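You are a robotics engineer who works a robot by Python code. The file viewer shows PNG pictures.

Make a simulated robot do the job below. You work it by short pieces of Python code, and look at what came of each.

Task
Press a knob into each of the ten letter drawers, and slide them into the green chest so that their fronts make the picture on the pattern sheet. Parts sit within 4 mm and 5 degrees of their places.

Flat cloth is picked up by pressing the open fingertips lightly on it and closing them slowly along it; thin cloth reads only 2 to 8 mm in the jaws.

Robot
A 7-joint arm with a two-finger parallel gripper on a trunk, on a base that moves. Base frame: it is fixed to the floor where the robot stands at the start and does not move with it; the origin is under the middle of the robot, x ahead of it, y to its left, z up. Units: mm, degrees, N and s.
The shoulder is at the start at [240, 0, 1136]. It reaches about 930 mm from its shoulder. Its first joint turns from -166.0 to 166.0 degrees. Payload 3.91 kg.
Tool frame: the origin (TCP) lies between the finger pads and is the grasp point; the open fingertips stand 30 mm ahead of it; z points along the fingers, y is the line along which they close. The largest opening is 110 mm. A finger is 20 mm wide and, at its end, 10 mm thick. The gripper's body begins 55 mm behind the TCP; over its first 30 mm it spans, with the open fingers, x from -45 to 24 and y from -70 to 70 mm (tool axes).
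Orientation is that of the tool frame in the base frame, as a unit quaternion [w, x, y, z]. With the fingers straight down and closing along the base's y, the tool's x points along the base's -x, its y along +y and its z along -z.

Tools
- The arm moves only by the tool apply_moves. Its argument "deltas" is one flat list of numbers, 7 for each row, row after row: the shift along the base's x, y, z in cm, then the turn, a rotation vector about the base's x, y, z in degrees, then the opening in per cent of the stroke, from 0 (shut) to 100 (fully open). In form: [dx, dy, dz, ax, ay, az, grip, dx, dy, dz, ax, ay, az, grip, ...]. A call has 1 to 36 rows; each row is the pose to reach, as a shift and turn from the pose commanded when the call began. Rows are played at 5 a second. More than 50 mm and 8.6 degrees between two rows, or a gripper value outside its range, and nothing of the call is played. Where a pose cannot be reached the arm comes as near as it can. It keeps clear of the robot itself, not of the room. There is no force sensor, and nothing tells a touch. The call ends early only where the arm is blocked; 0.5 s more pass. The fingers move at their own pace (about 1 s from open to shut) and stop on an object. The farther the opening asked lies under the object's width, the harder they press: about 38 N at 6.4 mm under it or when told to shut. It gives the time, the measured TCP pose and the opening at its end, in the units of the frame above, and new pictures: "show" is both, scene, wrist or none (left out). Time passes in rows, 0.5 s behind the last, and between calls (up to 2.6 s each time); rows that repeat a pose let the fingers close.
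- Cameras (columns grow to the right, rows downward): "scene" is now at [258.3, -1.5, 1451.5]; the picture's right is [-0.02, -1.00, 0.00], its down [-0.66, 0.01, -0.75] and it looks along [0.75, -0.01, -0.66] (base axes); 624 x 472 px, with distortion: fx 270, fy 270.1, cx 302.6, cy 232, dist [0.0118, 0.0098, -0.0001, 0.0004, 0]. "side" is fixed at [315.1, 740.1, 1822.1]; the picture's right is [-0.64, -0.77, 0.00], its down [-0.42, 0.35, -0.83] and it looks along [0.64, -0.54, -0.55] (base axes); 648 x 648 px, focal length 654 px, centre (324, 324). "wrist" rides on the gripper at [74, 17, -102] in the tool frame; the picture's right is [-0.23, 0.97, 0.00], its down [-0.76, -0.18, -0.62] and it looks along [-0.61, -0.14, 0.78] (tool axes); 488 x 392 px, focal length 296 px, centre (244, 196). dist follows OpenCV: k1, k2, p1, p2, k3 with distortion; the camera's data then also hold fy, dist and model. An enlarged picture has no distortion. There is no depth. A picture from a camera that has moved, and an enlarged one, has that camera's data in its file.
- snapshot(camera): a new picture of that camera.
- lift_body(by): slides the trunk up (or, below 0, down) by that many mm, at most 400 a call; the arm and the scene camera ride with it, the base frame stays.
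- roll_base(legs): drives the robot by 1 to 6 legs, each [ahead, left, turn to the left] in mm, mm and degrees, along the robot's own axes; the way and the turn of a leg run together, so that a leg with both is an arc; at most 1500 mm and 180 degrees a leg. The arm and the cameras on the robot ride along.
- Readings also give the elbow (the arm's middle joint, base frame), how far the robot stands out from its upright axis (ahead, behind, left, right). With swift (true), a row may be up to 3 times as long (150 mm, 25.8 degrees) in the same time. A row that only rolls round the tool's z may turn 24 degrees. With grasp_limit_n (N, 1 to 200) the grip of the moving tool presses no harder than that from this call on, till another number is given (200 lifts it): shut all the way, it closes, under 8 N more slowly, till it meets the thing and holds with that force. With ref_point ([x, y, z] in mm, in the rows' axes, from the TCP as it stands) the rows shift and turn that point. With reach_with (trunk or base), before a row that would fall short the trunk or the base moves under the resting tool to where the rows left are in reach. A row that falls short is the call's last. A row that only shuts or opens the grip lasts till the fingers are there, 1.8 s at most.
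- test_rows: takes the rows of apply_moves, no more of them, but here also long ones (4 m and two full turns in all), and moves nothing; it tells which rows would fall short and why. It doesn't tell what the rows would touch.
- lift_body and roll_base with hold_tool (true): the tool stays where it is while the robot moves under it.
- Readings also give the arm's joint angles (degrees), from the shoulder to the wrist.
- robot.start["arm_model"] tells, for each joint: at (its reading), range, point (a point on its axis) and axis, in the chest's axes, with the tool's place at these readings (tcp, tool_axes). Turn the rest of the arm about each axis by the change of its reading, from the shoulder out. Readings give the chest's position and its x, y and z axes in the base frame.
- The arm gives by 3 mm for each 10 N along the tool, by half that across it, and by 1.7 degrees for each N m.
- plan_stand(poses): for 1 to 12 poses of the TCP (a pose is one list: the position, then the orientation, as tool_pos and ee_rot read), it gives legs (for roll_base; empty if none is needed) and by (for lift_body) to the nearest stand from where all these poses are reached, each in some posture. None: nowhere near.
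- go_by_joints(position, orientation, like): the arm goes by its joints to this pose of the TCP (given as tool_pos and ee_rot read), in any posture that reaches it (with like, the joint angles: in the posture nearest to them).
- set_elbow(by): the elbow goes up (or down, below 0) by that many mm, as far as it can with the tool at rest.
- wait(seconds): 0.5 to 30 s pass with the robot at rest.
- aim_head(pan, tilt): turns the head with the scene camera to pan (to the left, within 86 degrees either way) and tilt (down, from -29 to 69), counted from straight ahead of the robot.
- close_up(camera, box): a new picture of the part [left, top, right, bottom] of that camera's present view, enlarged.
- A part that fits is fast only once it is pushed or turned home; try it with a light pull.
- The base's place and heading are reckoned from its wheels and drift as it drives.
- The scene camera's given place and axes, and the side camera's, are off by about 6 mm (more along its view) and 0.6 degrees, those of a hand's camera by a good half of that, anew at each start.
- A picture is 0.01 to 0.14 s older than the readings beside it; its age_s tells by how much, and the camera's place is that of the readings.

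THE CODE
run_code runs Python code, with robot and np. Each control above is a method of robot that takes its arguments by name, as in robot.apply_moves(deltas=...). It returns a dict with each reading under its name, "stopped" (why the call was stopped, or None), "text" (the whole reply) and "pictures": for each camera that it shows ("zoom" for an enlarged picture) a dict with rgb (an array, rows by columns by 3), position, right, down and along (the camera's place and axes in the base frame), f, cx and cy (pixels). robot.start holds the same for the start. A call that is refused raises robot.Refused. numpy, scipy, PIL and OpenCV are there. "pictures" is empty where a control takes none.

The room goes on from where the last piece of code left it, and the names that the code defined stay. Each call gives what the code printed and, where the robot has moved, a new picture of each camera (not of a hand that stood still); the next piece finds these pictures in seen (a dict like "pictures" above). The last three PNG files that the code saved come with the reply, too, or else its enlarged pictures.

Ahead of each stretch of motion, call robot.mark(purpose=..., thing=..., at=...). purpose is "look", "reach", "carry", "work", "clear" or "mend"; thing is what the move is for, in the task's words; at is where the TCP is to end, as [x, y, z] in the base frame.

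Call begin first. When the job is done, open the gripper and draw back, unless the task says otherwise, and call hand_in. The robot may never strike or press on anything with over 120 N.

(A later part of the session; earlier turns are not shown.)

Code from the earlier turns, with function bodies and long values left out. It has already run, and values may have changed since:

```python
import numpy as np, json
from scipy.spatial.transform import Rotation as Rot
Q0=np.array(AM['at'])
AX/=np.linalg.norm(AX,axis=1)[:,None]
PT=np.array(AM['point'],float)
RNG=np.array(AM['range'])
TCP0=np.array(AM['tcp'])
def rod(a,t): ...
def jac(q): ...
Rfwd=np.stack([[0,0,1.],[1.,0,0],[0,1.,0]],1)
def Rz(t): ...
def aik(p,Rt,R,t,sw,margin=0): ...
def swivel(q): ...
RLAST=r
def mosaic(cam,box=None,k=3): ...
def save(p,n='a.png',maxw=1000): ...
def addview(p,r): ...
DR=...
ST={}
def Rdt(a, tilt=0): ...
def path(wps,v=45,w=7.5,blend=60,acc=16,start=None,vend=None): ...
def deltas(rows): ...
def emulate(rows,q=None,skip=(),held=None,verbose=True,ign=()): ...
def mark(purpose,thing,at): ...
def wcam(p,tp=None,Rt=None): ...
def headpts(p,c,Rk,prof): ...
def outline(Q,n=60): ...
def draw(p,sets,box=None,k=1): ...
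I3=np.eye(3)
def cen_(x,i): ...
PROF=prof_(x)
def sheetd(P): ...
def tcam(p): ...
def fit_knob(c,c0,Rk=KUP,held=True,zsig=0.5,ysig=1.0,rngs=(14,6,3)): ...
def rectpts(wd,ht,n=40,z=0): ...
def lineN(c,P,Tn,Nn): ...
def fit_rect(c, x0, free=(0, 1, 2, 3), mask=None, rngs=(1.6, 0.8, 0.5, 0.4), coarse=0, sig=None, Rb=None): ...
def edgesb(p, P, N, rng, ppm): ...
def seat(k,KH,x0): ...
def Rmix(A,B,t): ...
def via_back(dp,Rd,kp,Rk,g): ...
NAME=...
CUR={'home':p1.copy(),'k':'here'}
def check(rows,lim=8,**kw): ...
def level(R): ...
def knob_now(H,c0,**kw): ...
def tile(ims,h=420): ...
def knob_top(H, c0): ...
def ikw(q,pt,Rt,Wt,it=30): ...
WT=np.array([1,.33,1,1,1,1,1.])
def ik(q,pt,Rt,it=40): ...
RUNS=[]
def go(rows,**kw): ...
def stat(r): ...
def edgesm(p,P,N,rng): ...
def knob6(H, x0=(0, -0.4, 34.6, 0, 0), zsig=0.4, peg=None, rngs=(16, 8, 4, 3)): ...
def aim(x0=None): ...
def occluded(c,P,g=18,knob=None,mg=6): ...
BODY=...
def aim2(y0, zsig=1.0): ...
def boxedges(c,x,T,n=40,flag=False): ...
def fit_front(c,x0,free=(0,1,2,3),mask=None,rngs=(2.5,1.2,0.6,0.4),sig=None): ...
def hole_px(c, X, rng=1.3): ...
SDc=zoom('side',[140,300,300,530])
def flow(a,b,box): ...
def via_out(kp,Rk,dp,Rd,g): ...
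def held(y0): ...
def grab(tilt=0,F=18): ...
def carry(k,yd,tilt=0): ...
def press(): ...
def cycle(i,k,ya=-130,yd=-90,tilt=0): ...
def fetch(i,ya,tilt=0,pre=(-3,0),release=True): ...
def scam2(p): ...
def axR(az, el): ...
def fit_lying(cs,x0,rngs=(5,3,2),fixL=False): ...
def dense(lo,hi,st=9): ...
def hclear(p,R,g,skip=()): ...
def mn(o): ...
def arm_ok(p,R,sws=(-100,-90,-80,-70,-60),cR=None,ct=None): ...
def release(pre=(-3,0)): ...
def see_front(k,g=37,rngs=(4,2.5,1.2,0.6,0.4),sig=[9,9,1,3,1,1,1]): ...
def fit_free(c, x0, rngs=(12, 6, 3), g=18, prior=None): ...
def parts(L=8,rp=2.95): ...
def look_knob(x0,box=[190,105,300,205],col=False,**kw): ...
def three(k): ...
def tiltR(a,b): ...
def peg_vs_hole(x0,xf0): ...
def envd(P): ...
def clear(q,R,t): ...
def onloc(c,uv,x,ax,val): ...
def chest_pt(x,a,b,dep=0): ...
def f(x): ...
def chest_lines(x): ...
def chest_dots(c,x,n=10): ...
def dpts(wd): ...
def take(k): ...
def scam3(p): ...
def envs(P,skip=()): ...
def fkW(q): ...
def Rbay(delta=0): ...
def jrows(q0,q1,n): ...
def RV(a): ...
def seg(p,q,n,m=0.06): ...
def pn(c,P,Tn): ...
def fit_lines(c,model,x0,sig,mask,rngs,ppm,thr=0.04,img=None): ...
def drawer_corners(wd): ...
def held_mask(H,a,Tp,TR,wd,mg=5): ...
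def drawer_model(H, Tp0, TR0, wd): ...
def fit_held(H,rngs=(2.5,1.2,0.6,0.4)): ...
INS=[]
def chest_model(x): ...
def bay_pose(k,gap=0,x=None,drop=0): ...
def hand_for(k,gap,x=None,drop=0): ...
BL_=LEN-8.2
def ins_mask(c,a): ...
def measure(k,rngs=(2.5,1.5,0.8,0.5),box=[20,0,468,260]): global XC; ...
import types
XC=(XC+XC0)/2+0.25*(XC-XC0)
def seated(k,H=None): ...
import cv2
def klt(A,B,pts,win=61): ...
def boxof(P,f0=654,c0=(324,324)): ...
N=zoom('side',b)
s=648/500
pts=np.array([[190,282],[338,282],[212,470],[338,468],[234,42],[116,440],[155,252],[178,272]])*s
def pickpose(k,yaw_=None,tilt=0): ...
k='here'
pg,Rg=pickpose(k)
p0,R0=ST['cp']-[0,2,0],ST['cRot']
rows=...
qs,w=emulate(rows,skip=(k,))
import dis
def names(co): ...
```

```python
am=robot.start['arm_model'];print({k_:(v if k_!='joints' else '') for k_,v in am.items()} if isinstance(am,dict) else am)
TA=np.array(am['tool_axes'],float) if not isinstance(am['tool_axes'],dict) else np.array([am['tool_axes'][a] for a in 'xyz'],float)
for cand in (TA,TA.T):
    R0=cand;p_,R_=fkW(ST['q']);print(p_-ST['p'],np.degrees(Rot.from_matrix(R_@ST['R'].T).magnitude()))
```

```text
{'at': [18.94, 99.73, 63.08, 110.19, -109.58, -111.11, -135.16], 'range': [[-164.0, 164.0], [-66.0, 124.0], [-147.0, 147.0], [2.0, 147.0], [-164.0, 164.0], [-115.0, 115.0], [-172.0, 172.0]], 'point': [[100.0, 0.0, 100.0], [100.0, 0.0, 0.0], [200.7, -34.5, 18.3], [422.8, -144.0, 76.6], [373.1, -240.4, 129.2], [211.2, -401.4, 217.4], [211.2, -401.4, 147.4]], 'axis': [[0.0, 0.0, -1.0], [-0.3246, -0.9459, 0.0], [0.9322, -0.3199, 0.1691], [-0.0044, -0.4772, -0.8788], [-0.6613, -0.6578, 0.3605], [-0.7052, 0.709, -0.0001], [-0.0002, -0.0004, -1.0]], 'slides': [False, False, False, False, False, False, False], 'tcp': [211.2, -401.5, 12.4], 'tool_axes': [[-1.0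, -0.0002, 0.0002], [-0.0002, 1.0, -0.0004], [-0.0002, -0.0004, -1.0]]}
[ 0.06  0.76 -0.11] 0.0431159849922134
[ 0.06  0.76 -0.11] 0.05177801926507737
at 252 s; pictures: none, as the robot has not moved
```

```python
RTOOL0=TA.T.copy()
def fk(q):
    R=np.eye(3);t=np.zeros(3);ps=[];ax=[]
    for i in range(7):
        ps.append(R@PT[i]+t);ax.append(R@AX[i])
        Ri=rod(AX[i],np.radians(q[i]-Q0[i]));t=t+R@(PT[i]-Ri@PT[i]);R=R@Ri
    return R@TCP0+t,R@RTOOL0,np.array(ps),np.array(ax)
k='here';pg,Rg=pickpose(k)
pa,Ra=ST['cp']-[0,2,0],ST['cRot']
rows=path([(pa-[0,45,0],Ra,34,18),([800,705,1060],Rmix(Ra,Rg,0.6),34),(pg+[0,0,45],Rg,34,25),(pg,Rg,34)],start=(pa,Ra,34),vend=8)
qs,w=emulate(rows,skip=(k,));print(np.round(qs).astype(int))
```

```text
18 rows, ik err 0.0 end q [-45.17 120.8  123.64  87.96  53.54  62.81  34.07] swivel -97 -46 
 min [-80.75  76.12 103.07  87.74 -10.13   2.06  34.07] max [-45.17 123.85 123.64 126.21  53.54  66.   111.31] 
 near: {('hand', 'sheet'): (22, 1), ('hand', 'chest'): (42, 17), ('fing', 'chest'): (15, 0), ('fing', 'drawers'): (26, 17), ('arm', 'self'): (-13, 6)}
[[-76  76 103 124  -7   2 111]
 [-80  77 104 126  -7   4 111]
 [-81  86 105 126  -8   6 107]
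 [-79  97 106 125 -10   8 102]
 [-78 107 107 123 -10  11  97]
 [-75 116 110 120  -9  15  91]
 [-72 124 113 117  -8  20  86]
 [-72 123 109 114  17  26  61]
 [-71 122 107 110  31  33  49]
 [-68 124 108 106  36  40  44]
 [-64 123 109 102  42  47  39]
 [-60 124 111  98  45  53  37]
 [-55 124 114  94  49  59  36]
 [-51 124 117  90  50  64  35]
 [-47 123 120  88  52  66  35]
 [-46 122 122  88  53  64  34]
 [-45 121 123  88  53  63  34]
 [-45 121 124  88  54  63  34]]
at 252 s; pictures: none, as the robot has not moved
```

```python
for via,fr in (([790,740,1060],0.3),([760,740,1065],0.25),([745,730,1065],0.35),([760,720,1040],0.5)):
    rows=path([(pa-[0,45,0],Ra,34,18),(via,Rmix(Ra,Rg,fr),34),(pg+[0,0,35],Rg,34,20),(pg,Rg,34)],start=(pa,Ra,34),vend=8)
    qs,w=emulate(rows,skip=(k,));print(robot.test_rows(deltas=deltas(rows))['text'][:300])
```

```text
18 rows, ik err 0.0 end q [-44.42 121.73 125.19  87.96  52.02  61.92  34.84] swivel -97 -44 
 min [-80.27  76.11 103.06  87.75  -9.3    2.05  34.84] max [-44.42 123.82 125.19 125.81  52.02  64.17 111.31] 
 near: {('hand', 'sheet'): (22, 1), ('hand', 'chest'): (42, 17), ('fing', 'chest'): (15, 0), ('fing', 'drawers'): (26, 17), ('arm', 'self'): (5, 7)}
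every row is in reach
18 rows, ik err 0.0 end q [-44.32 121.85 125.4   87.96  51.82  61.8   34.95] swivel -97 -44 
 min [-80.14  76.12 103.08  87.74  -8.9    2.07  34.95] max [-44.32 123.89 125.4  125.85  51.82  64.03 111.31] 
 near: {('hand', 'sheet'): (23, 1), ('hand', 'chest'): (42, 17), ('fing', 'chest'): (15, 0), ('fing', 'drawers'): (26, 17), ('arm', 'self'): (14, 7)}
every row is in reach
18 rows, ik err 0.0 end q [-44.27 121.91 125.5   87.96  51.72  61.74  35.  ] swivel -97 -44 
 min [-80.22  76.11 103.07  87.75  -9.08   2.05  35.  ] max [-44.27 123.93 125.5  125.81  51.72  64.1  111.31] 
 near: {('hand', 'sheet'): (22, 1), ('hand', 'chest'): (42, 17), ('fing', 'chest'): (15, 0), ('fing', 'drawers'): (26, 17), ('arm', 'self'): (14, 7)}
every row is in reach
18 rows, ik err 0.0 end q [-44.3  121.87 125.44  87.96  51.78  61.78  34.97] swivel -97 -44 
 min [-80.43  76.11 103.06  87.75  -9.08   2.04  34.97] max [-44.3  123.94 125.44 125.81  51.78  64.02 111.31] 
 near: {('hand', 'sheet'): (22, 1), ('hand', 'chest'): (42, 17), ('fing', 'chest'): (15, 0), ('fing', 'drawers'): (26, 17), ('arm', 'self'): (8, 7)}
every row is in reach
at 252 s; pictures: scene, wrist, side
```

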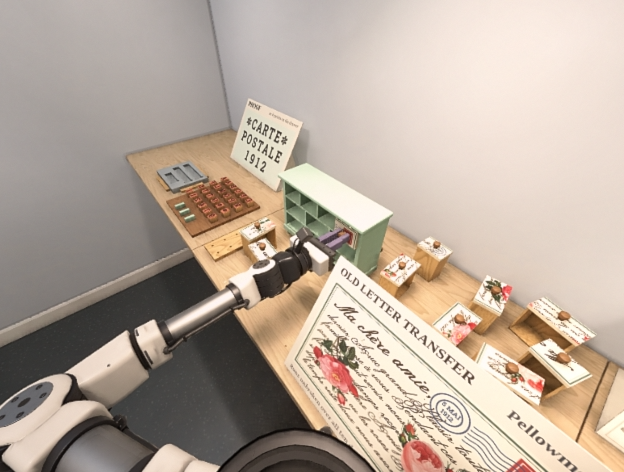

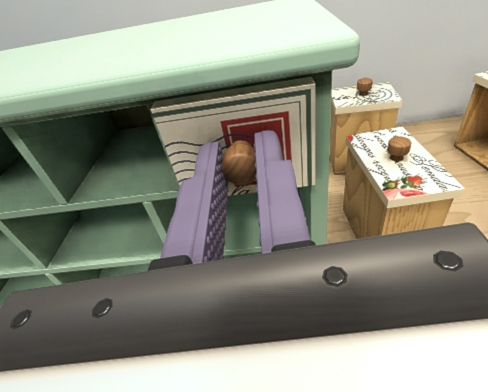

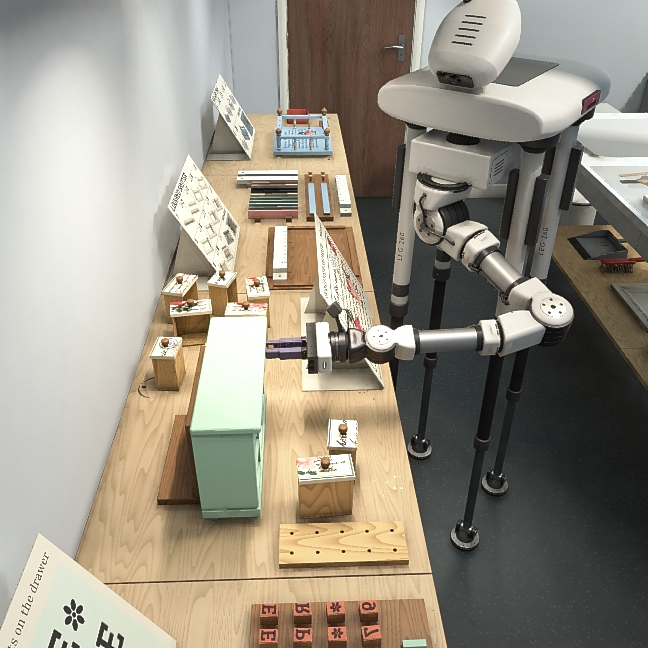

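```python
def letgo(k,back=0.0):
    p,R=ST['cp']-[0,back,0],ST['cRot'];mark('clear','let go of the '+NAME[k],p)
    go([(p,R,34)]);INS.append((k,CUR['wd']))
letgo('25c',2.0)
pa,Ra=ST['cp'],ST['cRot']
rows=path([(pa-[0,45,0],Ra,34,18),([760,740,1065],Rmix(Ra,Rg,0.25),34),(pg+[0,0,35],Rg,34,20),(pg,Rg,34)],vend=8)
check(rows,skip=(k,))
mark('reach',NAME[k]+' by its knob',pg)
go(rows)
see_front(k);save(CUR['img'],'m.png')
```

```text
t 252.8 p [ 905.66  819.68 1041.2 ] err [ 1.01 -0.02  0.02] [-0.02 -0.05  0.11] g 37.3 q [-74  76 103 123  -7   1 111] sw -97 elbow z 1072 trunk 1.0  
 plan 18 rows, end sw -44 {('hand', 'sheet'): 23, ('fing', 'chest'): 15, ('fing', 'drawers'): 26, ('arm', 'self'): 13}
t 256.8 p [742.89 698.98 985.8 ] err [-0.07 -1.18 -1.2 ] [-0.02 -0.26  0.17] g 37.3 q [-50 114 113  88  64  70  30] sw -58 elbow z 1298 trunk 1.0  
 front [742.11 699.42 953.52  84.07] res 0.025 [39 15 19 18] in tool [-0.83 -0.78 33.48]
at 257 s; pictures: scene, wrist, side, m.png
```

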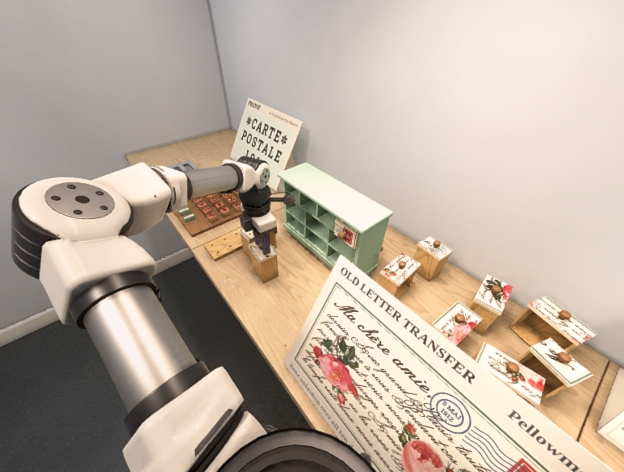

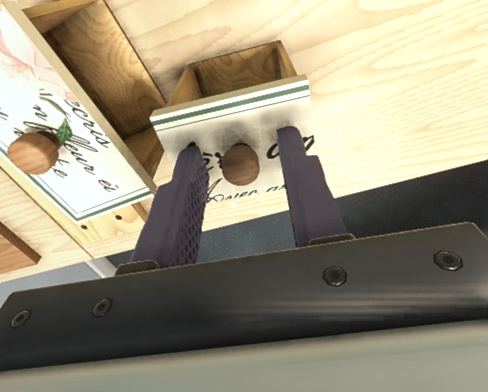

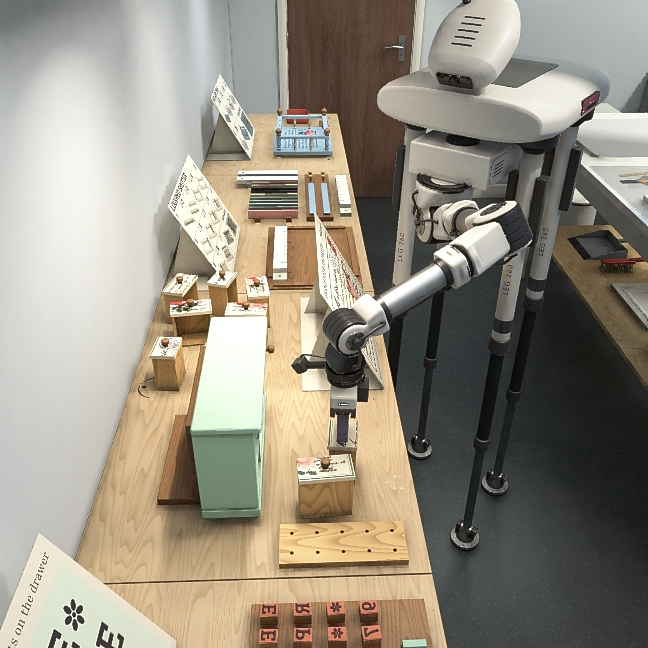

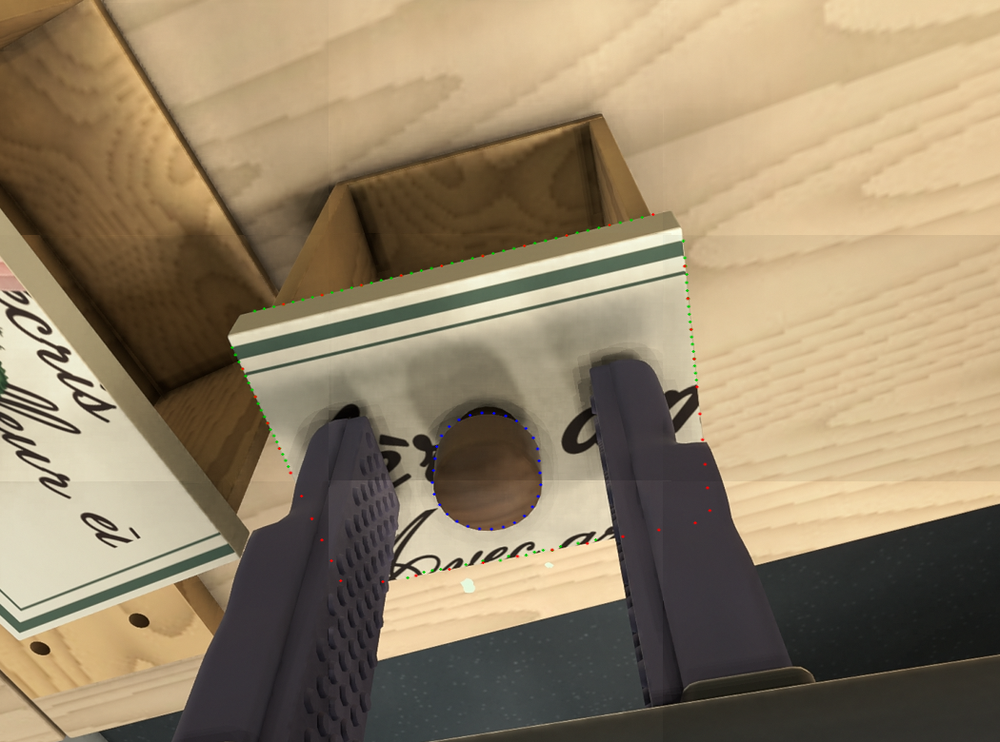

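```python
take(k)
p1,R1=hand_for(k,100);print(p1)
rows=path([(ST['cp']+[0,0,14],ST['cRot'],0,12),(p1-[0,20,0],R1,0,14),(p1,R1,0)],vend=5)
qs,w=emulate([(a,b,16) for a,b,_ in rows],held=CUR['HELD']);print(np.round(qs).astype(int))
```

```text
t 257.6 p [742.79 699.64 986.8 ] err [ 0.32  0.56 -0.12] [-0.02 -0.26  0.02] g 16.3 q [-50 113 112  88  64  71  30] sw -59 elbow z 1295 trunk 1.0  
t 258.5 p [742.95 698.03 998.6 ] err [ 0.48 -1.05 -0.32] [-0.02 -0.26  0.17] g 16.3 q [-51 111 108  88  67  74  29] sw -63 elbow z 1288 trunk 1.0  
 front [741.94 698.83 965.35  83.85] res 0.017 [40  2 22 33] in tool [-0.3  -0.5  33.57]
[ 748.16  719.22 1042.27]
19 rows, ik err 0.0 end q [-80.48  67.75  89.72  99.48  27.32  34.39  83.61] swivel -63 -107 
 min [-82.96  67.75  89.72  87.37  27.23  34.39  28.77] max [-51.49 111.76 107.14 101.46  66.57  74.97  83.65] 
 near: {('fing', 'drawers'): (43, 0), ('held', 'chest'): (0, 18), ('held', 'table'): (20, 0), ('held', 'drawers'): (18, 2)}
[[-51 112 107  87  67  75  29]
 [-54 112 105  89  66  73  29]
 [-57 111 103  91  64  68  31]
 [-61 109 101  93  63  63  32]
 [-65 107 100  95  61  58  35]
 [-68 105  99  97  58  53  38]
 [-71 102  98  99  56  48  41]
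 [-74  98  97 100  52  44  46]
 [-76  94  96 101  49  41  51]
 [-79  90  95 101  45  38  57]
 [-80  85  94 101  41  37  63]
 [-81  81  93 101  38  36  68]
 [-82  77  92 101  34  36  73]
 [-83  74  91 101  32  36  77]
 [-83  71  91 101  30  36  80]
 [-83  69  90 100  28  36  82]
 [-82  68  90 100  27  35  84]
 [-81  68  90 100  27  35  84]
 [-80  68  90  99  27  34  84]]
at 259 s; pictures: scene, wrist, side, 792_zoom.png, 793_zoom.png, 794_zoom.png
```

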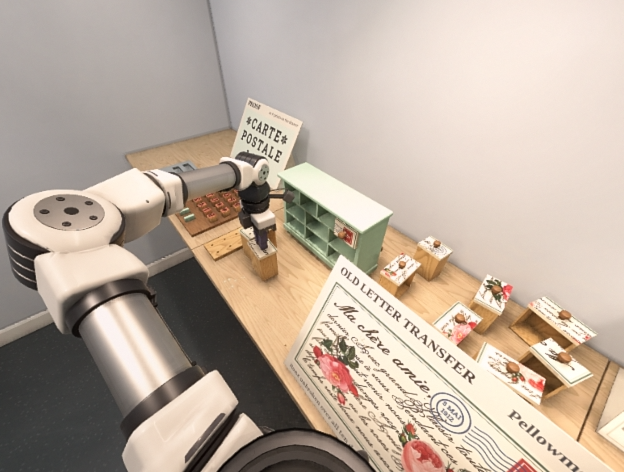

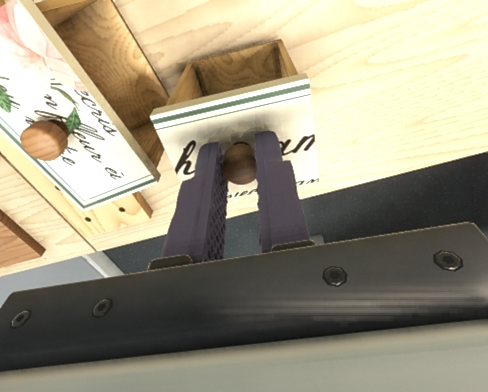

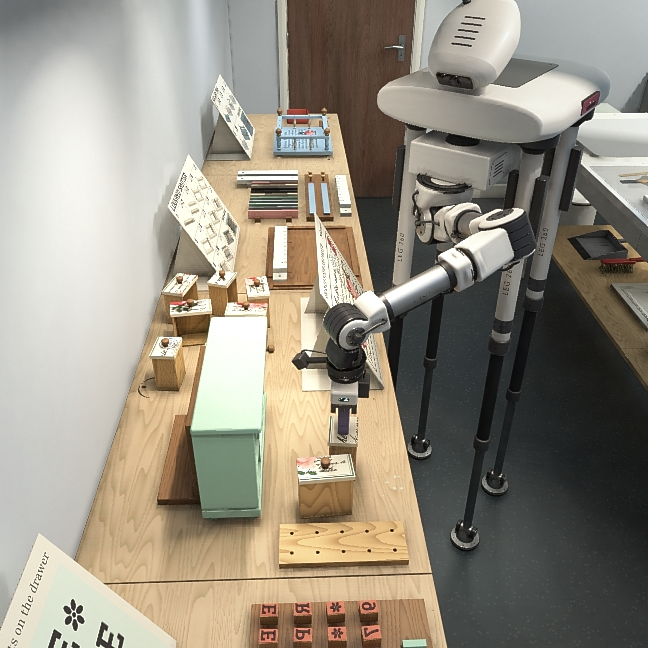

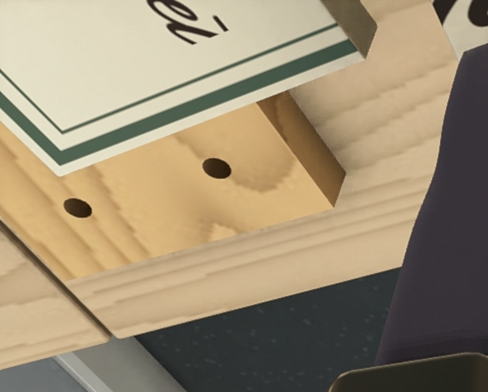

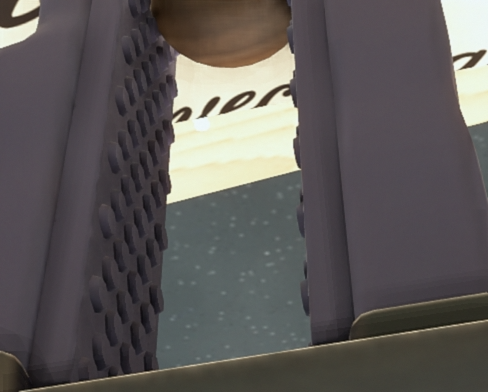

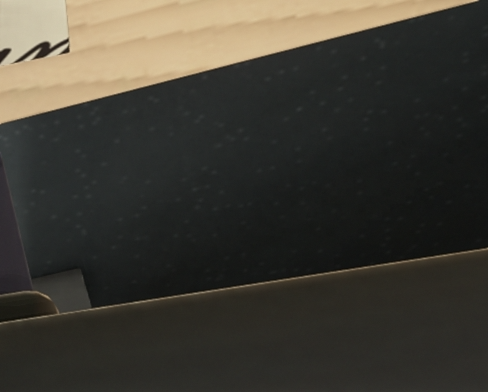

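```python
mark('carry',NAME[k]+' to its bay',p1)
t=robot.test_rows(deltas=deltas(rows))['text'];assert 'every row is in reach' in t,t
go(rows)
TR_before=CUR['TR'].copy();Tp_before=CUR['Tp'].copy()
measure(k,rngs=(3.5,2,1,0.5));print(CUR['Tp']-Tp_before,np.degrees(Rot.from_matrix(CUR['TR']@TR_before.T).as_rotvec()))
save(CUR['img'],'m.png')
```

```text
t 262.6 p [ 747.35  718.95 1040.8 ] err [-0.81 -0.27 -1.47] [-0.11  0.33 -0.11] g 16.3 q [-79  54  78 100  52  43  67] sw -125 elbow z 962 trunk 1.0  
 held [ 0.17  0.18 -0.33  0.15 -0.16  0.06] med 0.14 {'b110': (30, 0.1), 'b210': (26, 0.1), 'b211': (26, -0.2), 'f001': (30, -0.0), 'f011': (17, 0.1), 'f101': (7, -1.6), 'f110': (30, 0.0)}
 chest [787.72 861.83 893.82   0.01   0.26   0.  ] sd [0.08 0.14 0.08] med 0.15 214 
 back off: up -0.08 left 0.42 gap 5.3 | front up 0.46 left 0.72 out 100.9 | ang [-0.17  0.3  -0.31]
[ 0.17  0.18 -0.33] [ 0.15 -0.16  0.06]
at 263 s; pictures: scene, wrist, side, m.png
```

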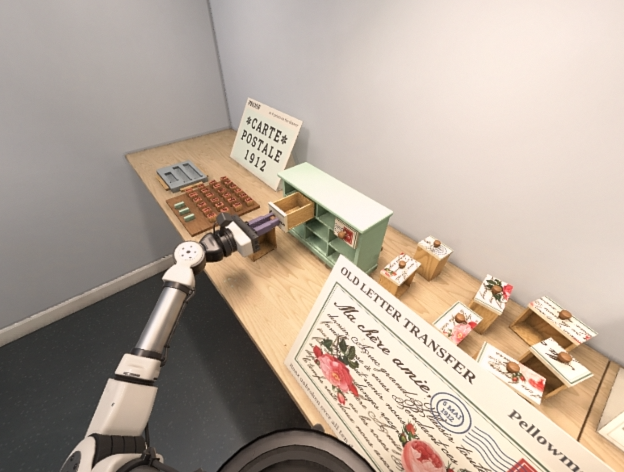

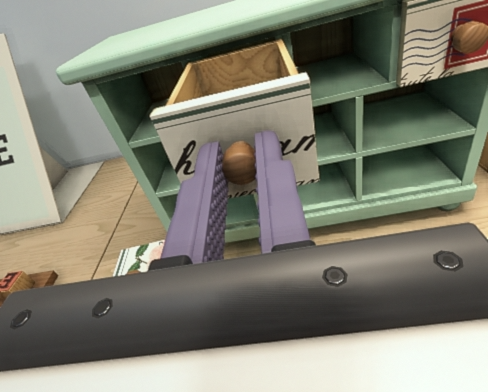

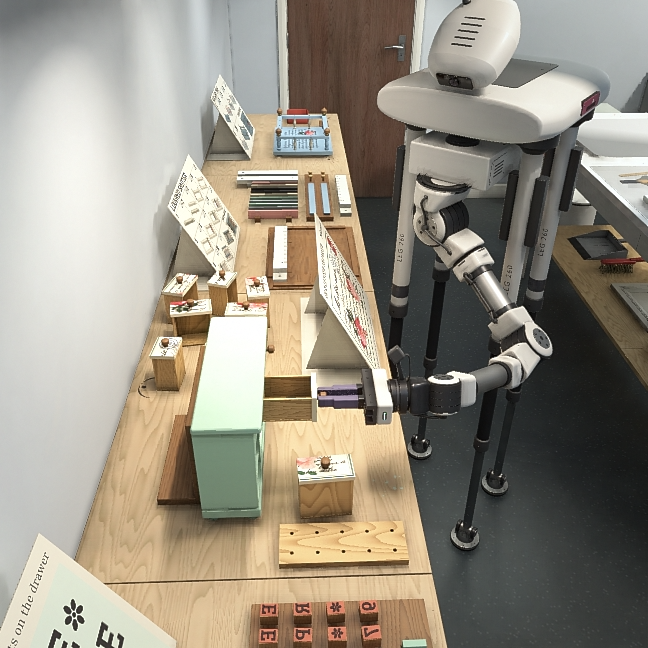

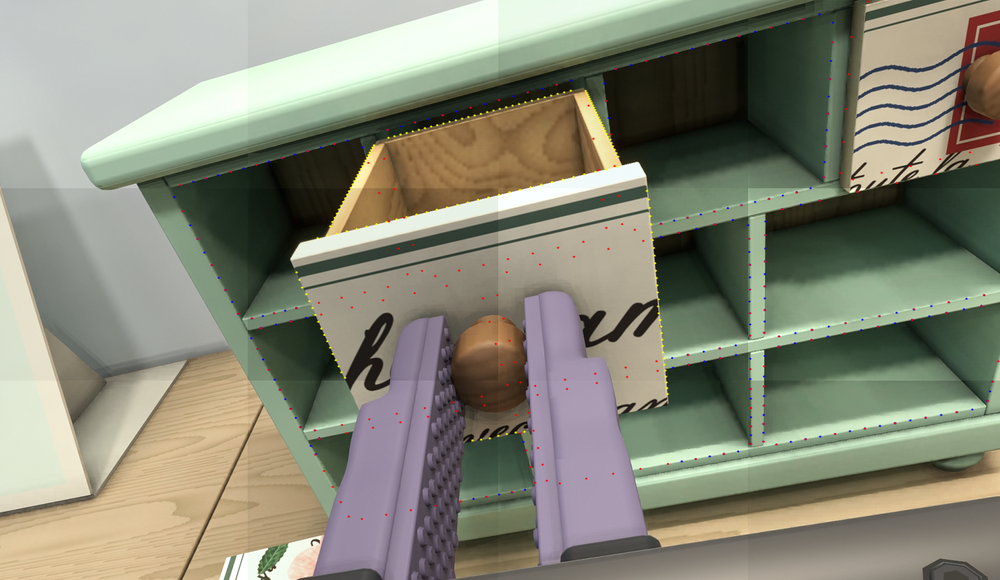

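```python
def enter(k,depth=3.5):
    p,R=hand_for(k,BL_-depth);p0,Ra=ST['cp'].copy(),ST['cRot'].copy()
    mark('carry',NAME[k]+' into its bay',hand_for(k,0,drop=0.8)[0])
    gap0=CUR['back'][2]+8.2
    pa,_=hand_for(k,BL_+max(1.5,min(gap0-1.5,0.45*gap0)))
    go([(pa,R,0),((pa+p)/2,R,0),(p,R,0)])
    xc=XC.copy();measure(k,rngs=(3,1.8,0.9,0.5));print(' chest shift',(XC-xc)[:3])
    return CUR['ok'] and CUR['back'][2]+8.2<-(depth-1.6) and abs(XC[1]-xc[1])<1.8
def slide(k,over=0.5):
    p,R=hand_for(k,-over,drop=0.7)
    rows=path([(p,R,0)],v=22,acc=7,vend=3)
    qs,w=emulate(rows,verbose=False);bad={a:b for a,b in w.items() if b[0]<10 and a not in(('fing','chest'),('arm','self'))};print(' stroke',{a:b[0] for a,b in w.items() if b[0]<30});assert not bad,bad
    t=robot.test_rows(deltas=deltas(rows))['text'];assert 'every row is in reach' in t,t
    mark('carry',NAME[k]+' into its bay',p);go(rows)
ok=enter(k);im1=CUR['img'];print(ok)
if ok:
    slide(k);x,fr_=seated(k)
save(np.concatenate([np.array(im1),np.array(CUR['img'])],0),'m.png')
```

```text
t 263.5 p [ 749.3  728.8 1040.4] err [ 0.32  0.77 -1.28] [-0.2   0.17 -0.46] g 16.3 q [-78  54  78  99  52  42  67] sw -125 elbow z 962 trunk 1.0  
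 held [ 0.06 -0.04 -0.17 -0.25 -0.63 -0.04] med 0.19 {'b110': (30, 0.1), 'b210': (26, 0.1), 'b211': (20, -1.7), 'f001': (30, 0.0), 'f011': (17, -0.0), 'f101': (7, -1.0), 'f110': (30, 0.0)}
 chest [787.37 861.85 893.3    0.11   0.27  -0.01] sd [0.08 0.14 0.09] med 0.15 205 
 back off: up -0.56 left -0.78 gap -3.4 | front up 0.61 left -0.14 out 92.2 | ang [-0.35  0.65  0.02]
 chest shift [-0.35  0.02 -0.52]
True
 stroke {('hand', 'drawers'): 26, ('fing', 'chest'): 6}
t 265.7 p [ 747.9   820.19 1040.7 ] err [-0.95 -0.56  0.26] [ 0.24 -0.05 -0.27] g 16.3 q [-65  55  76  94  54  34  66] sw -125 elbow z 968 trunk 1.0  
 chest [787.48 863.22 892.43   0.     0.18   0.21] sd [0.06 0.11 0.09] med 0.22 125 | front up -0.01 left 0.33 out 1.03 [ 0.11 -0.1   0.22]
at 266 s; pictures: scene, wrist, side, m.png
```

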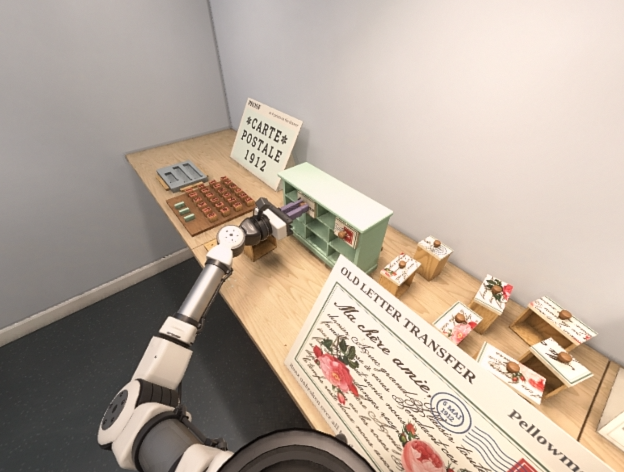

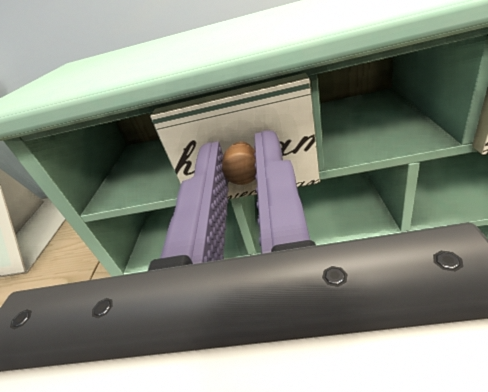

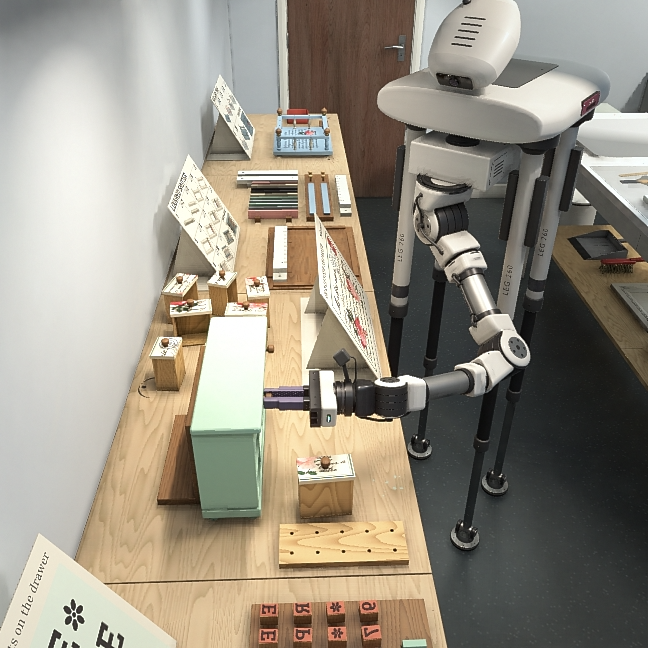

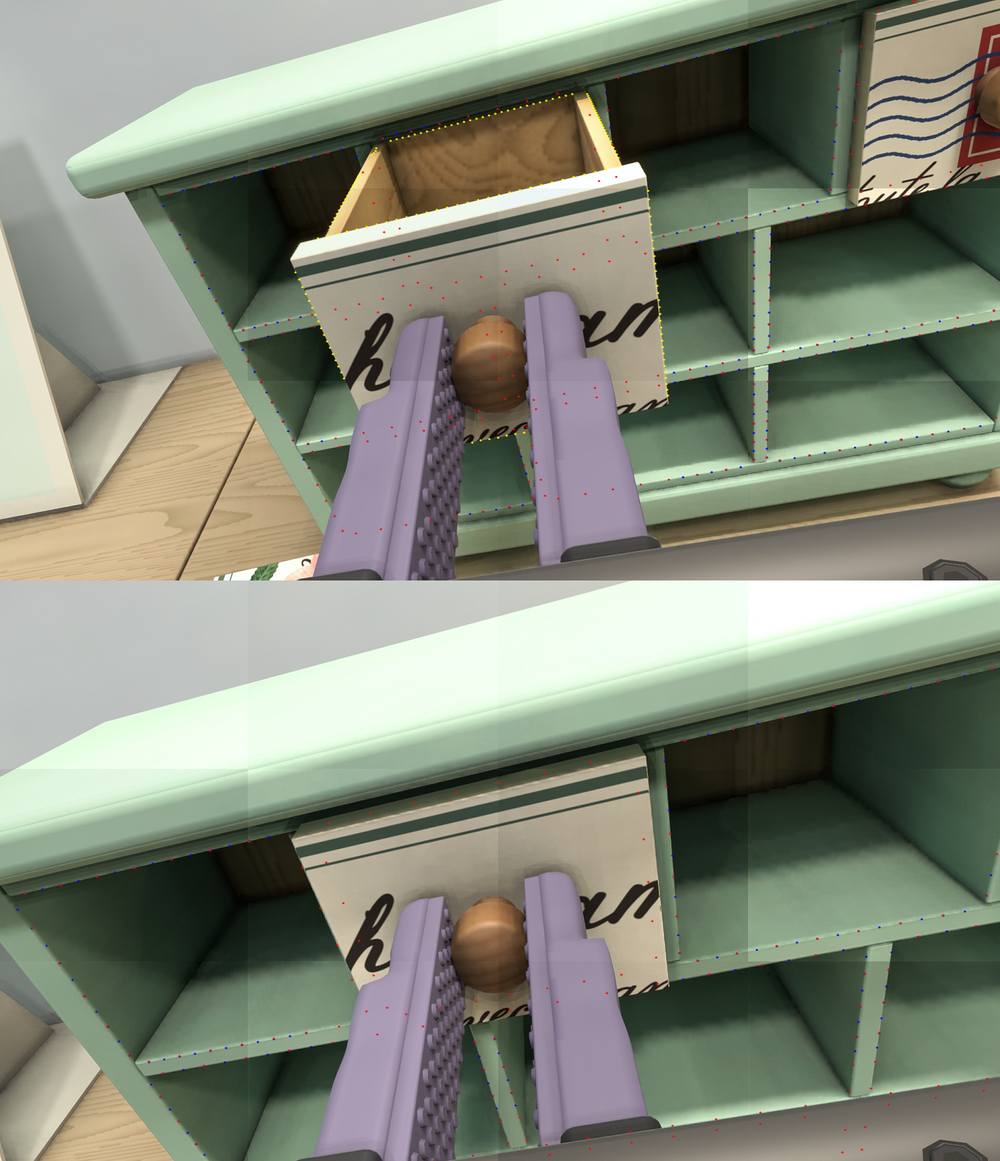

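```python
print(WT,len(RUNS))
big=[r for r in RUNS if len(r[1])>=8]
print(len(big))
def simq(q,rows,R,t,W_,kn,qn,wn=None):
    global WT
    old=WT;WT=W_
    try:
        for p,Rt,g in rows:
            if kn:
                J=jac(q)[2];n=np.linalg.svd(J)[2][-1]
                gr=-(q-qn)*(1 if wn is None else wn)
                q=np.clip(q+n*(n@gr)*kn,RNG[:,0],RNG[:,1])
            q,e=ik(q,R.T@(p-t),R.T@Rt)
    finally: WT=old
    return q
for r in big:
    q=simq(r[0],r[1],r[3],r[4],WT,0,None)
    print(len(r[1]),round(swivel(r[0])),'pred',round(swivel(q)),'act',round(swivel(r[2])),np.round(r[0]).astype(int),np.round(r[2]).astype(int))
save(CUR['img'],'m.png')
```

```text
[1.   0.33 1.   1.   1.   1.   1.  ] 77
31
9 -78 pred -77 act -78 [ -33  103   91  112 -102  -84 -129] [ -33  101   95  112  -99  -81 -130]
29 -78 pred -95 act -92 [ -33  101   95  112  -99  -81 -130] [-79  84  92  79 -85 -87  73]
24 -92 pred -91 act -80 [-79  84  92  79 -85 -87  74] [ -17  100   96   62 -101  -90  -10]
8 -81 pred -80 act -81 [-21  99  95  68 -99 -84 -13] [-22  97  96  69 -98 -82 -14]
24 -82 pred -85 act -90 [-20  96  96  67 -97 -84 -13] [-77  86  94  86 -86 -86  64]
26 -90 pred -83 act -78 [-77  86  94  86 -86 -86  64] [ -12  101   96   79 -102  -86  -33]
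28 -78 pred -85 act -91 [ -12  101   96   79 -102  -86  -33] [-73  85  93  75 -86 -86  71]
28 -91 pred -75 act -79 [-73  86  92  75 -87 -88  71] [ -14  103   91  118 -101  -83  -70]
28 -78 pred -93 act -92 [ -14  102   92  119 -100  -82  -70] [-70  84  93  80 -85 -86  63]
28 -92 pred -80 act -79 [-70  85  92  81 -86 -88  62] [   1  101   95   87 -101  -86  -53]
30 -80 pred -92 act -92 [  0  99  95  88 -99 -85 -54] [-66  85  92  69 -85 -87  70]
30 -92 pred -74 act -80 [-66  85  91  70 -86 -88  70] [   2  101   90  115 -100  -85  -84]
30 -81 pred -95 act -94 [  2 100  91 116 -98 -85 -84] [-59  84  90  62 -84 -87  78]
31 -94 pred -78 act -80 [-60  84  89  63 -84 -88  78] [  15  101   94   91 -101  -86  -62]
31 -79 pred -99 act -95 [  15  100   95   92 -100  -85  -62] [-66  83  89  72 -92 -85  67]
30 -95 pred -80 act -81 [-66  84  88  73 -92 -86  66] [ 16  99  94  77 -93 -82 -50]
24 -81 pred -97 act -85 [ 16  98  95  78 -92 -81 -50] [-81  97  86 138 -98 -88  17]
18 -85 pred -89 act -87 [ -81   97   83  137 -100  -89   17] [-78  95  88  99 -95 -91  52]
15 -87 pred -88 act -94 [-78  95  88  99 -95 -91  52] [-85  82 101 142 -58 -63 -36]
20 -94 pred -88 act -73 [-86  82 102 142 -58 -63 -36] [ -50  113   82  120  -84  -96 -111]
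15 -72 pred -91 act -102 [ -46  114   84  115  -89 -101 -121] [ -50   90   75   82 -131 -105  -96]
21 -102 pred -78 act -75 [ -50   90   75   83 -131 -104  -97] [-21 107  90 114 -57 -86 -96]
8 -75 pred -72 act -75 [-21 107  90 114 -57 -86 -96] [ -19  100  102  115  -45  -83 -104]
12 -75 pred -83 act -85 [ -19   99  103  115  -43  -82 -104] [-13  95  92  80 -95 -89 -49]
11 -86 pred -87 act -88 [-13  94  92  80 -94 -89 -49] [-20  93  90  65 -93 -89 -10]
14 -88 pred -103 act -100 [-19  94  90  65 -93 -90  -9] [ -63  100   58  114 -101  -82  -21]
32 -100 pred -90 act -90 [ -63  100   58  114 -101  -82  -21] [-93  82 108 130  -8  14 112]
10 -92 pred -97 act -97 [-90  80 107 129  -8  11 113] [-74  76 103 123  -7   1 111]
18 -97 pred -45 act -58 [-74  76 103 123  -7   1 111] [-50 114 113  88  64  70  30]
19 -63 pred -107 act -125 [-51 111 108  88  67  74  29] [-79  54  78 100  52  43  67]
10 -125 pred -125 act -125 [-78  54  78  99  52  42  67] [-65  55  76  94  54  34  66]
at 266 s; pictures: m.png
```

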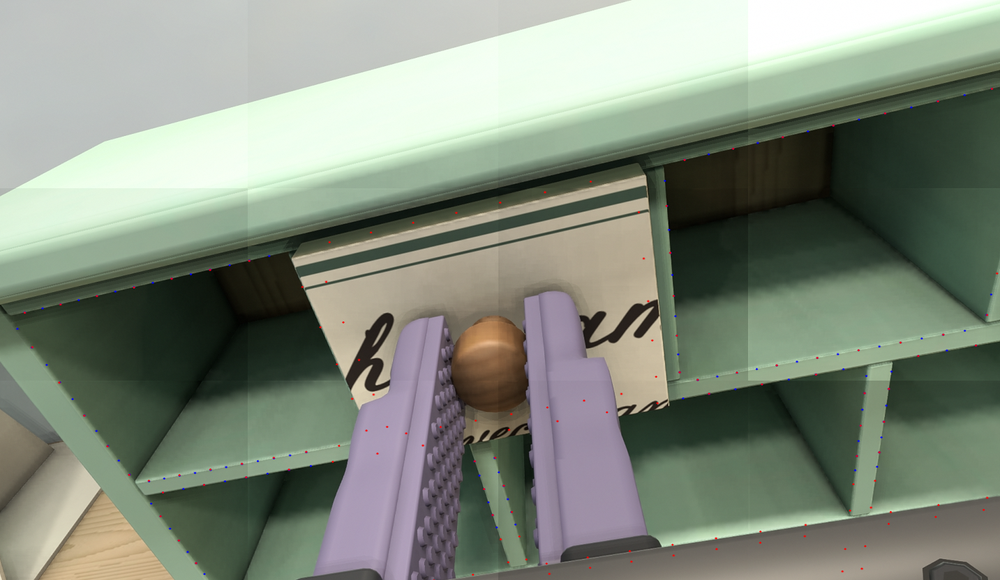

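```python
def virt(k,yaw_):
    pg,Rg=pickpose(k,yaw_);Tp=np.array([0.3,-0.4,33.4]);TR=Rg.T@Rz(np.radians(DR[k][1]));return pg,Rg,Tp,TR,dpts(DR[k][2])@TR.T+Tp
def handv(k,gap,Tp,TR):
    c_,Rd=bay_pose(k,gap);R=Rd@TR.T;return c_-R@Tp,R
def g16(rows): return [(a,b,16) for a,b,_ in rows]
k='ecris'
for dl in (0,10):
    print('delta',dl)
    pg,Rg,Tp,TR,HL=virt(k,DR[k][1]+dl)
    pa,Ra=ST['cp'],ST['cRot']
    rows=path([(pa-[0,45,0],Ra,34,18),([690,745,1055],Rmix(Ra,Rg,0.55),34),(pg+[0,0,35],Rg,34,20),(pg,Rg,34)],start=(pa,Ra,34),vend=8)
    qs,w=emulate(rows,skip=(k,))
    p1,R1=handv(k,100,Tp,TR)
    rows2=path([(pg+[0,0,28],Rg,0,12),([760,700,1000],Rmix(Rg,R1,0.55),0),(p1+[-15,-22,12],R1,0,20),(p1-[0,16,0],R1,0,8),(p1,R1,0)],start=(pg+[0,0,12],Rg,0),vend=5)
    qs2,w=emulate(g16(rows2),q=qs[-1],held=HL,skip=(k,))
    rows3=path([(handv(k,0,Tp,TR)[0],R1,0)],start=(p1,R1,0))
    qs3,w=emulate(g16(rows3),q=qs2[-1],skip=(k,))
    for sw in (-80,-100,-120,-135):
        print(sw,[[ (np.round(q).astype(int).tolist(),np.round(clear(q,ST['cR'],ST['ct']))) for q in aik(handv(k,g_,Tp,TR)[0],R1,ST['cR'],ST['ct'],sw) if q[5]>0 and q[1]>0] for g_ in (116,0)])
```

```text
delta 0
22 rows, ik err 0.0 end q [-39.4   88.33  82.54  58.08  95.39  95.45 119.63] swivel -125 -97 
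 min [-69.74  54.88  66.78  56.26  53.59  34.14  66.06] max [-39.1   90.24  82.54  96.26  95.39  98.6  119.74] 
 near: {('hand', 'chest'): (37, 19), ('fing', 'chest'): (14, 0)}
23 rows, ik err 0.0 end q [-101.86   46.21  109.14  116.78   55.44   32.26   79.56] swivel -98 -124 
 min [-104.15   46.21   73.96   57.67   54.23   32.26   76.22] max [-39.16  89.6  109.53 117.14  95.06  97.79 119.73] 
 near: {('hand', 'sheet'): (34, 21), ('hand', 'chest'): (38, 0), ('hand', 'table'): (22, 20), ('held', 'chest'): (0, 22), ('held', 'table'): (13, 5), ('held', 'tray'): (21, 0), ('arm', 'self'): (-2, 19)}
5 rows, ik err 0.0 end q [-81.55  45.71 102.96 110.9   60.19  20.46  74.26] swivel -124 -125 
 min [-100.3    45.64  102.96  110.9    55.9    20.46   74.26] max [-81.55  46.09 108.76 116.46  60.19  31.2   79.13] 
 near: {('arm', 'table'): (19, 4), ('hand', 'sheet'): (34, 0), ('hand', 'table'): (16, 1), ('fing', 'chest'): (6, 4), ('arm', 'self'): (9, 0)}
-80 [[([-86, 80, 125, 117, -37, 27, 157], array([44., 40.]))], []]
-100 [[([-95, 65, 117, 117, 9, 23, 117], array([44., 18.]))], [([-74, 65, 113, 111, -24, 13, 146], array([24., 67.]))]]
-120 [[([-103, 50, 111, 117, 49, 32, 84], array([44., -1.]))], [([-80, 50, 105, 111, 51, 17, 81], array([24., 59.]))]]
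-135 [[([-109, 38, 107, 117, 66, 43, 73], array([ 44., -12.]))], [([-84, 37, 99, 111, 73, 28, 66], array([16., 55.]))]]
delta 10
21 rows, ik err 0.0 end q [-39.46  88.71  83.23  58.11  94.7   95.07 109.58] swivel -125 -97 
 min [-69.8   54.88  67.95  57.21  53.58  34.16  66.06] max [-39.26  90.59  83.23  96.3   94.7   97.98 109.69] 
 near: {('hand', 'chest'): (35, 18), ('fing', 'chest'): (14, 0)}
23 rows, ik err 0.0 end q [-101.54   46.89  109.35  116.8    54.36   31.67   70.32] swivel -97 -123 
 min [-103.85   46.89   74.67   57.71   53.19   31.67   66.75] max [-39.23  89.98 109.74 117.16  94.36  97.4  109.68] 
 near: {('hand', 'sheet'): (31, 20), ('hand', 'chest'): (35, 0), ('hand', 'table'): (14, 22), ('held', 'chest'): (0, 22), ('held', 'table'): (13, 5), ('held', 'tray'): (21, 0), ('arm', 'self'): (-1, 19)}
5 rows, ik err 0.0 end q [-81.33  46.38 103.28 110.91  58.81  19.87  65.23] swivel -124 -124 
 min [-99.98  46.32 103.28 110.91  54.79  19.87  65.23] max [-81.33  46.77 108.98 116.48  58.81  30.61  69.9 ] 
 near: {('arm', 'table'): (19, 3), ('hand', 'sheet'): (36, 0), ('hand', 'table'): (14, 0), ('fing', 'chest'): (6, 4), ('arm', 'self'): (10, 0)}
-80 [[([-86, 80, 125, 117, -37, 27, 147], array([44., 40.]))], [([-66, 80, 122, 111, -69, 25, 172], array([24., 73.]))]]
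-100 [[([-95, 65, 117, 117, 9, 23, 107], array([44., 18.]))], [([-74, 65, 113, 111, -24, 13, 136], array([24., 67.]))]]
-120 [[([-103, 50, 111, 117, 49, 32, 74], array([44., -1.]))], [([-80, 50, 105, 111, 51, 17, 71], array([24., 59.]))]]
-135 [[([-109, 38, 107, 117, 66, 43, 63], array([ 44., -12.]))], [([-84, 37, 99, 111, 73, 28, 56], array([16., 55.]))]]
at 266 s; pictures: none, as the robot has not moved
```

```python
letgo('here',0.4)
k='ecris';pg,Rg=pickpose(k,DR[k][1]+4)
pa,Ra=ST['cp'],ST['cRot']
rows=path([(pa-[0,45,0],Ra,34,18),([690,745,1055],Rmix(Ra,Rg,0.55),34),(pg+[0,0,35],Rg,34,20),(pg,Rg,34)],vend=8)
check(rows,skip=(k,))
mark('reach',NAME[k]+' by its knob',pg)
go(rows)
see_front(k);save(CUR['img'],'m.png')
```

```text
t 266.5 p [ 748.48  820.23 1039.3 ] err [-0.37 -0.11 -1.14] [ 0.06 -0.04 -0.19] g 37.0 q [-65  55  76  94  54  34  66] sw -125 elbow z 969 trunk 1.0  
 plan 21 rows, end sw -97 {('fing', 'chest'): 15}
t 271.1 p [655.71 738.11 984.5 ] err [ 0.95  0.14 -2.3 ] [-0.17 -0.19  0.13] g 37.1 q [-39  95  95  58  83  89 116] sw -83 elbow z 1194 trunk 1.0  
 front [651.81 740.28 947.97   4.07] res 0.017 [40  0 23 32] in tool [-2.59 -2.72 38.83]
at 271 s; pictures: scene, wrist, side, m.png
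```

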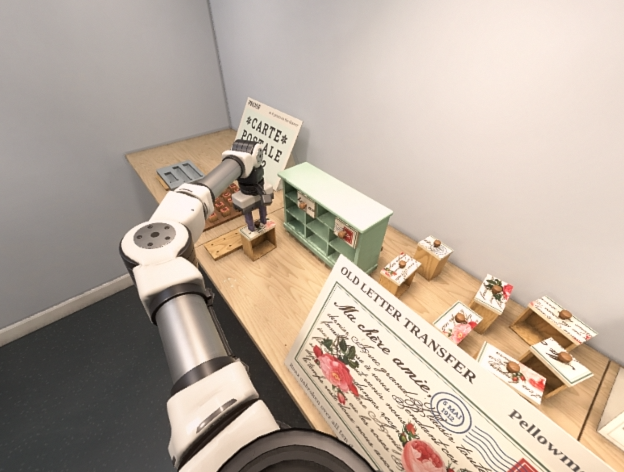

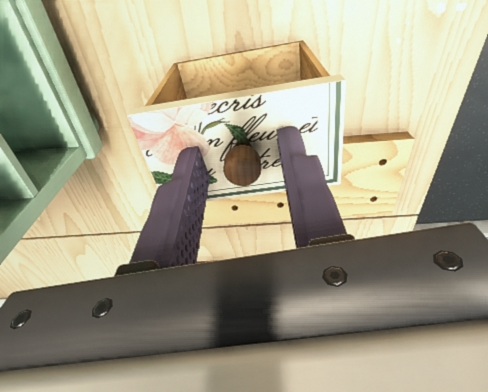

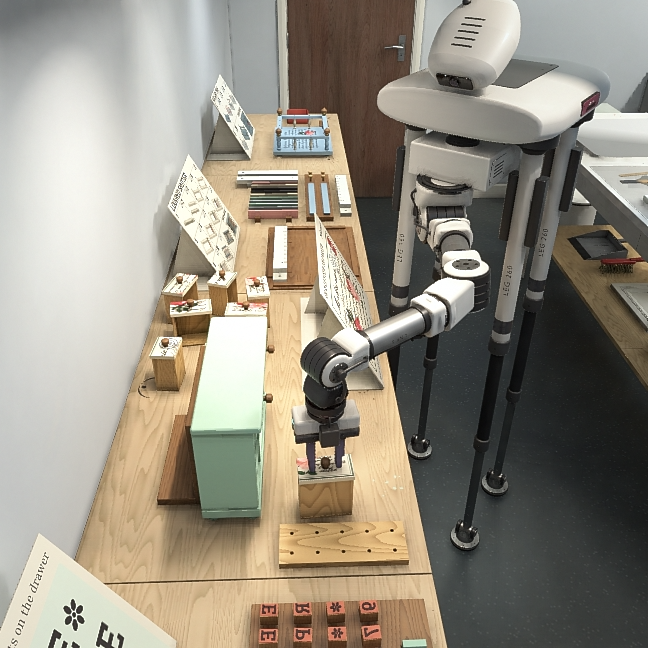

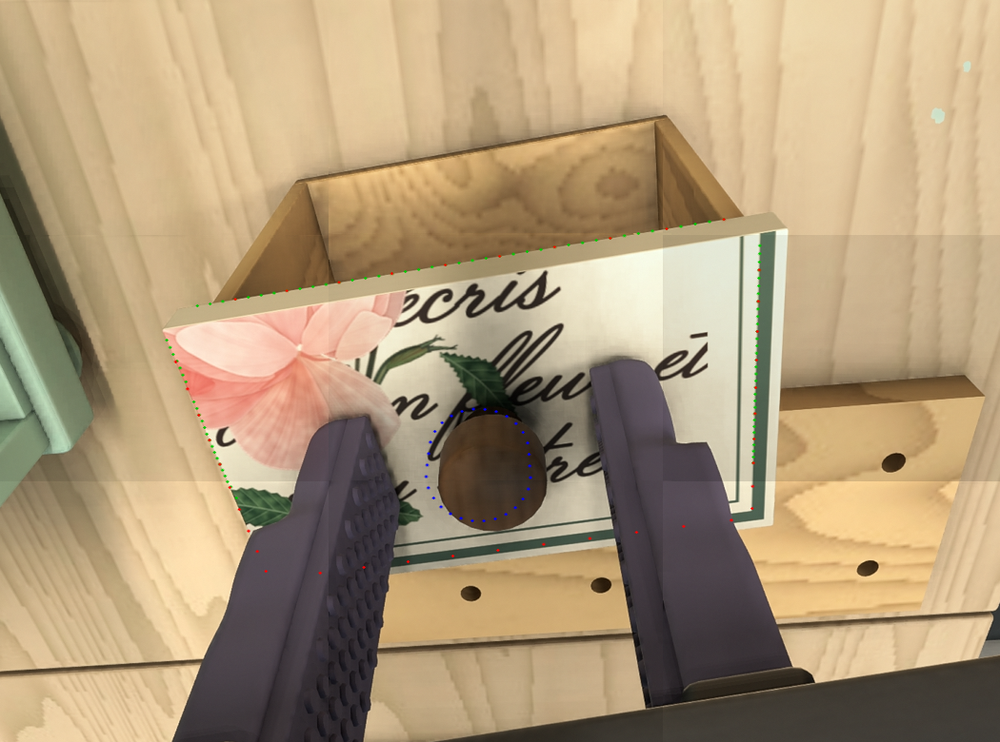

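```python
def see_front(k,g=37,rngs=(1.8,1.0,0.6,0.4),sig=[9,9,1,3,1,1,1],grid=(0,-3,3)):
    H=addview(mosaic('wrist',[70,0,420,260],3),RLAST);R=ST['cRot'];c=wcam(H,ST['cp'],R);out=[]
    if g<20: grid=(0,)
    for a in grid:
        for b in grid:
            c0=DR[k][0]+R@[a,b,0];kt=R.T@(c0-ST['cp'])
            try: x,e,sets,cnt=fit_front(c,[*c0,DR[k][1],DR[k][2],57,8.3],mask=lambda a:occluded(H,a,g=g,knob=kt),rngs=rngs,sig=sig)
            except Exception as ex: continue
            E,gg=None,None
            out.append((e*20+max(0,abs(x[2]-DR[k][0][2]-0.4)-1.3)-sum(cnt)/100,x,e,sets,cnt))
    out.sort(key=lambda o:o[0]);_,x,e,sets,cnt=out[0]
    sets.append((outline(headpts(c,x[:3],I3,PROF),30)[0],(0,0,255)))
    print(' front',x[:4],'res',round(e,3),cnt,'in tool',R.T@(x[:3]-ST['cp']),'agree',sum(np.linalg.norm(o[1][:3]-x[:3])<0.6 for o in out));CUR.update(x=x,k=k,img=draw(H,sets));return x,e
see_front(k);save(CUR['img'],'m.png')
```

```text
 front [653.88 737.66 953.64   4.07] res 0.028 [39 17 23 38] in tool [-0.91  0.17 33.16] agree 2
at 271 s; pictures: m.png
```

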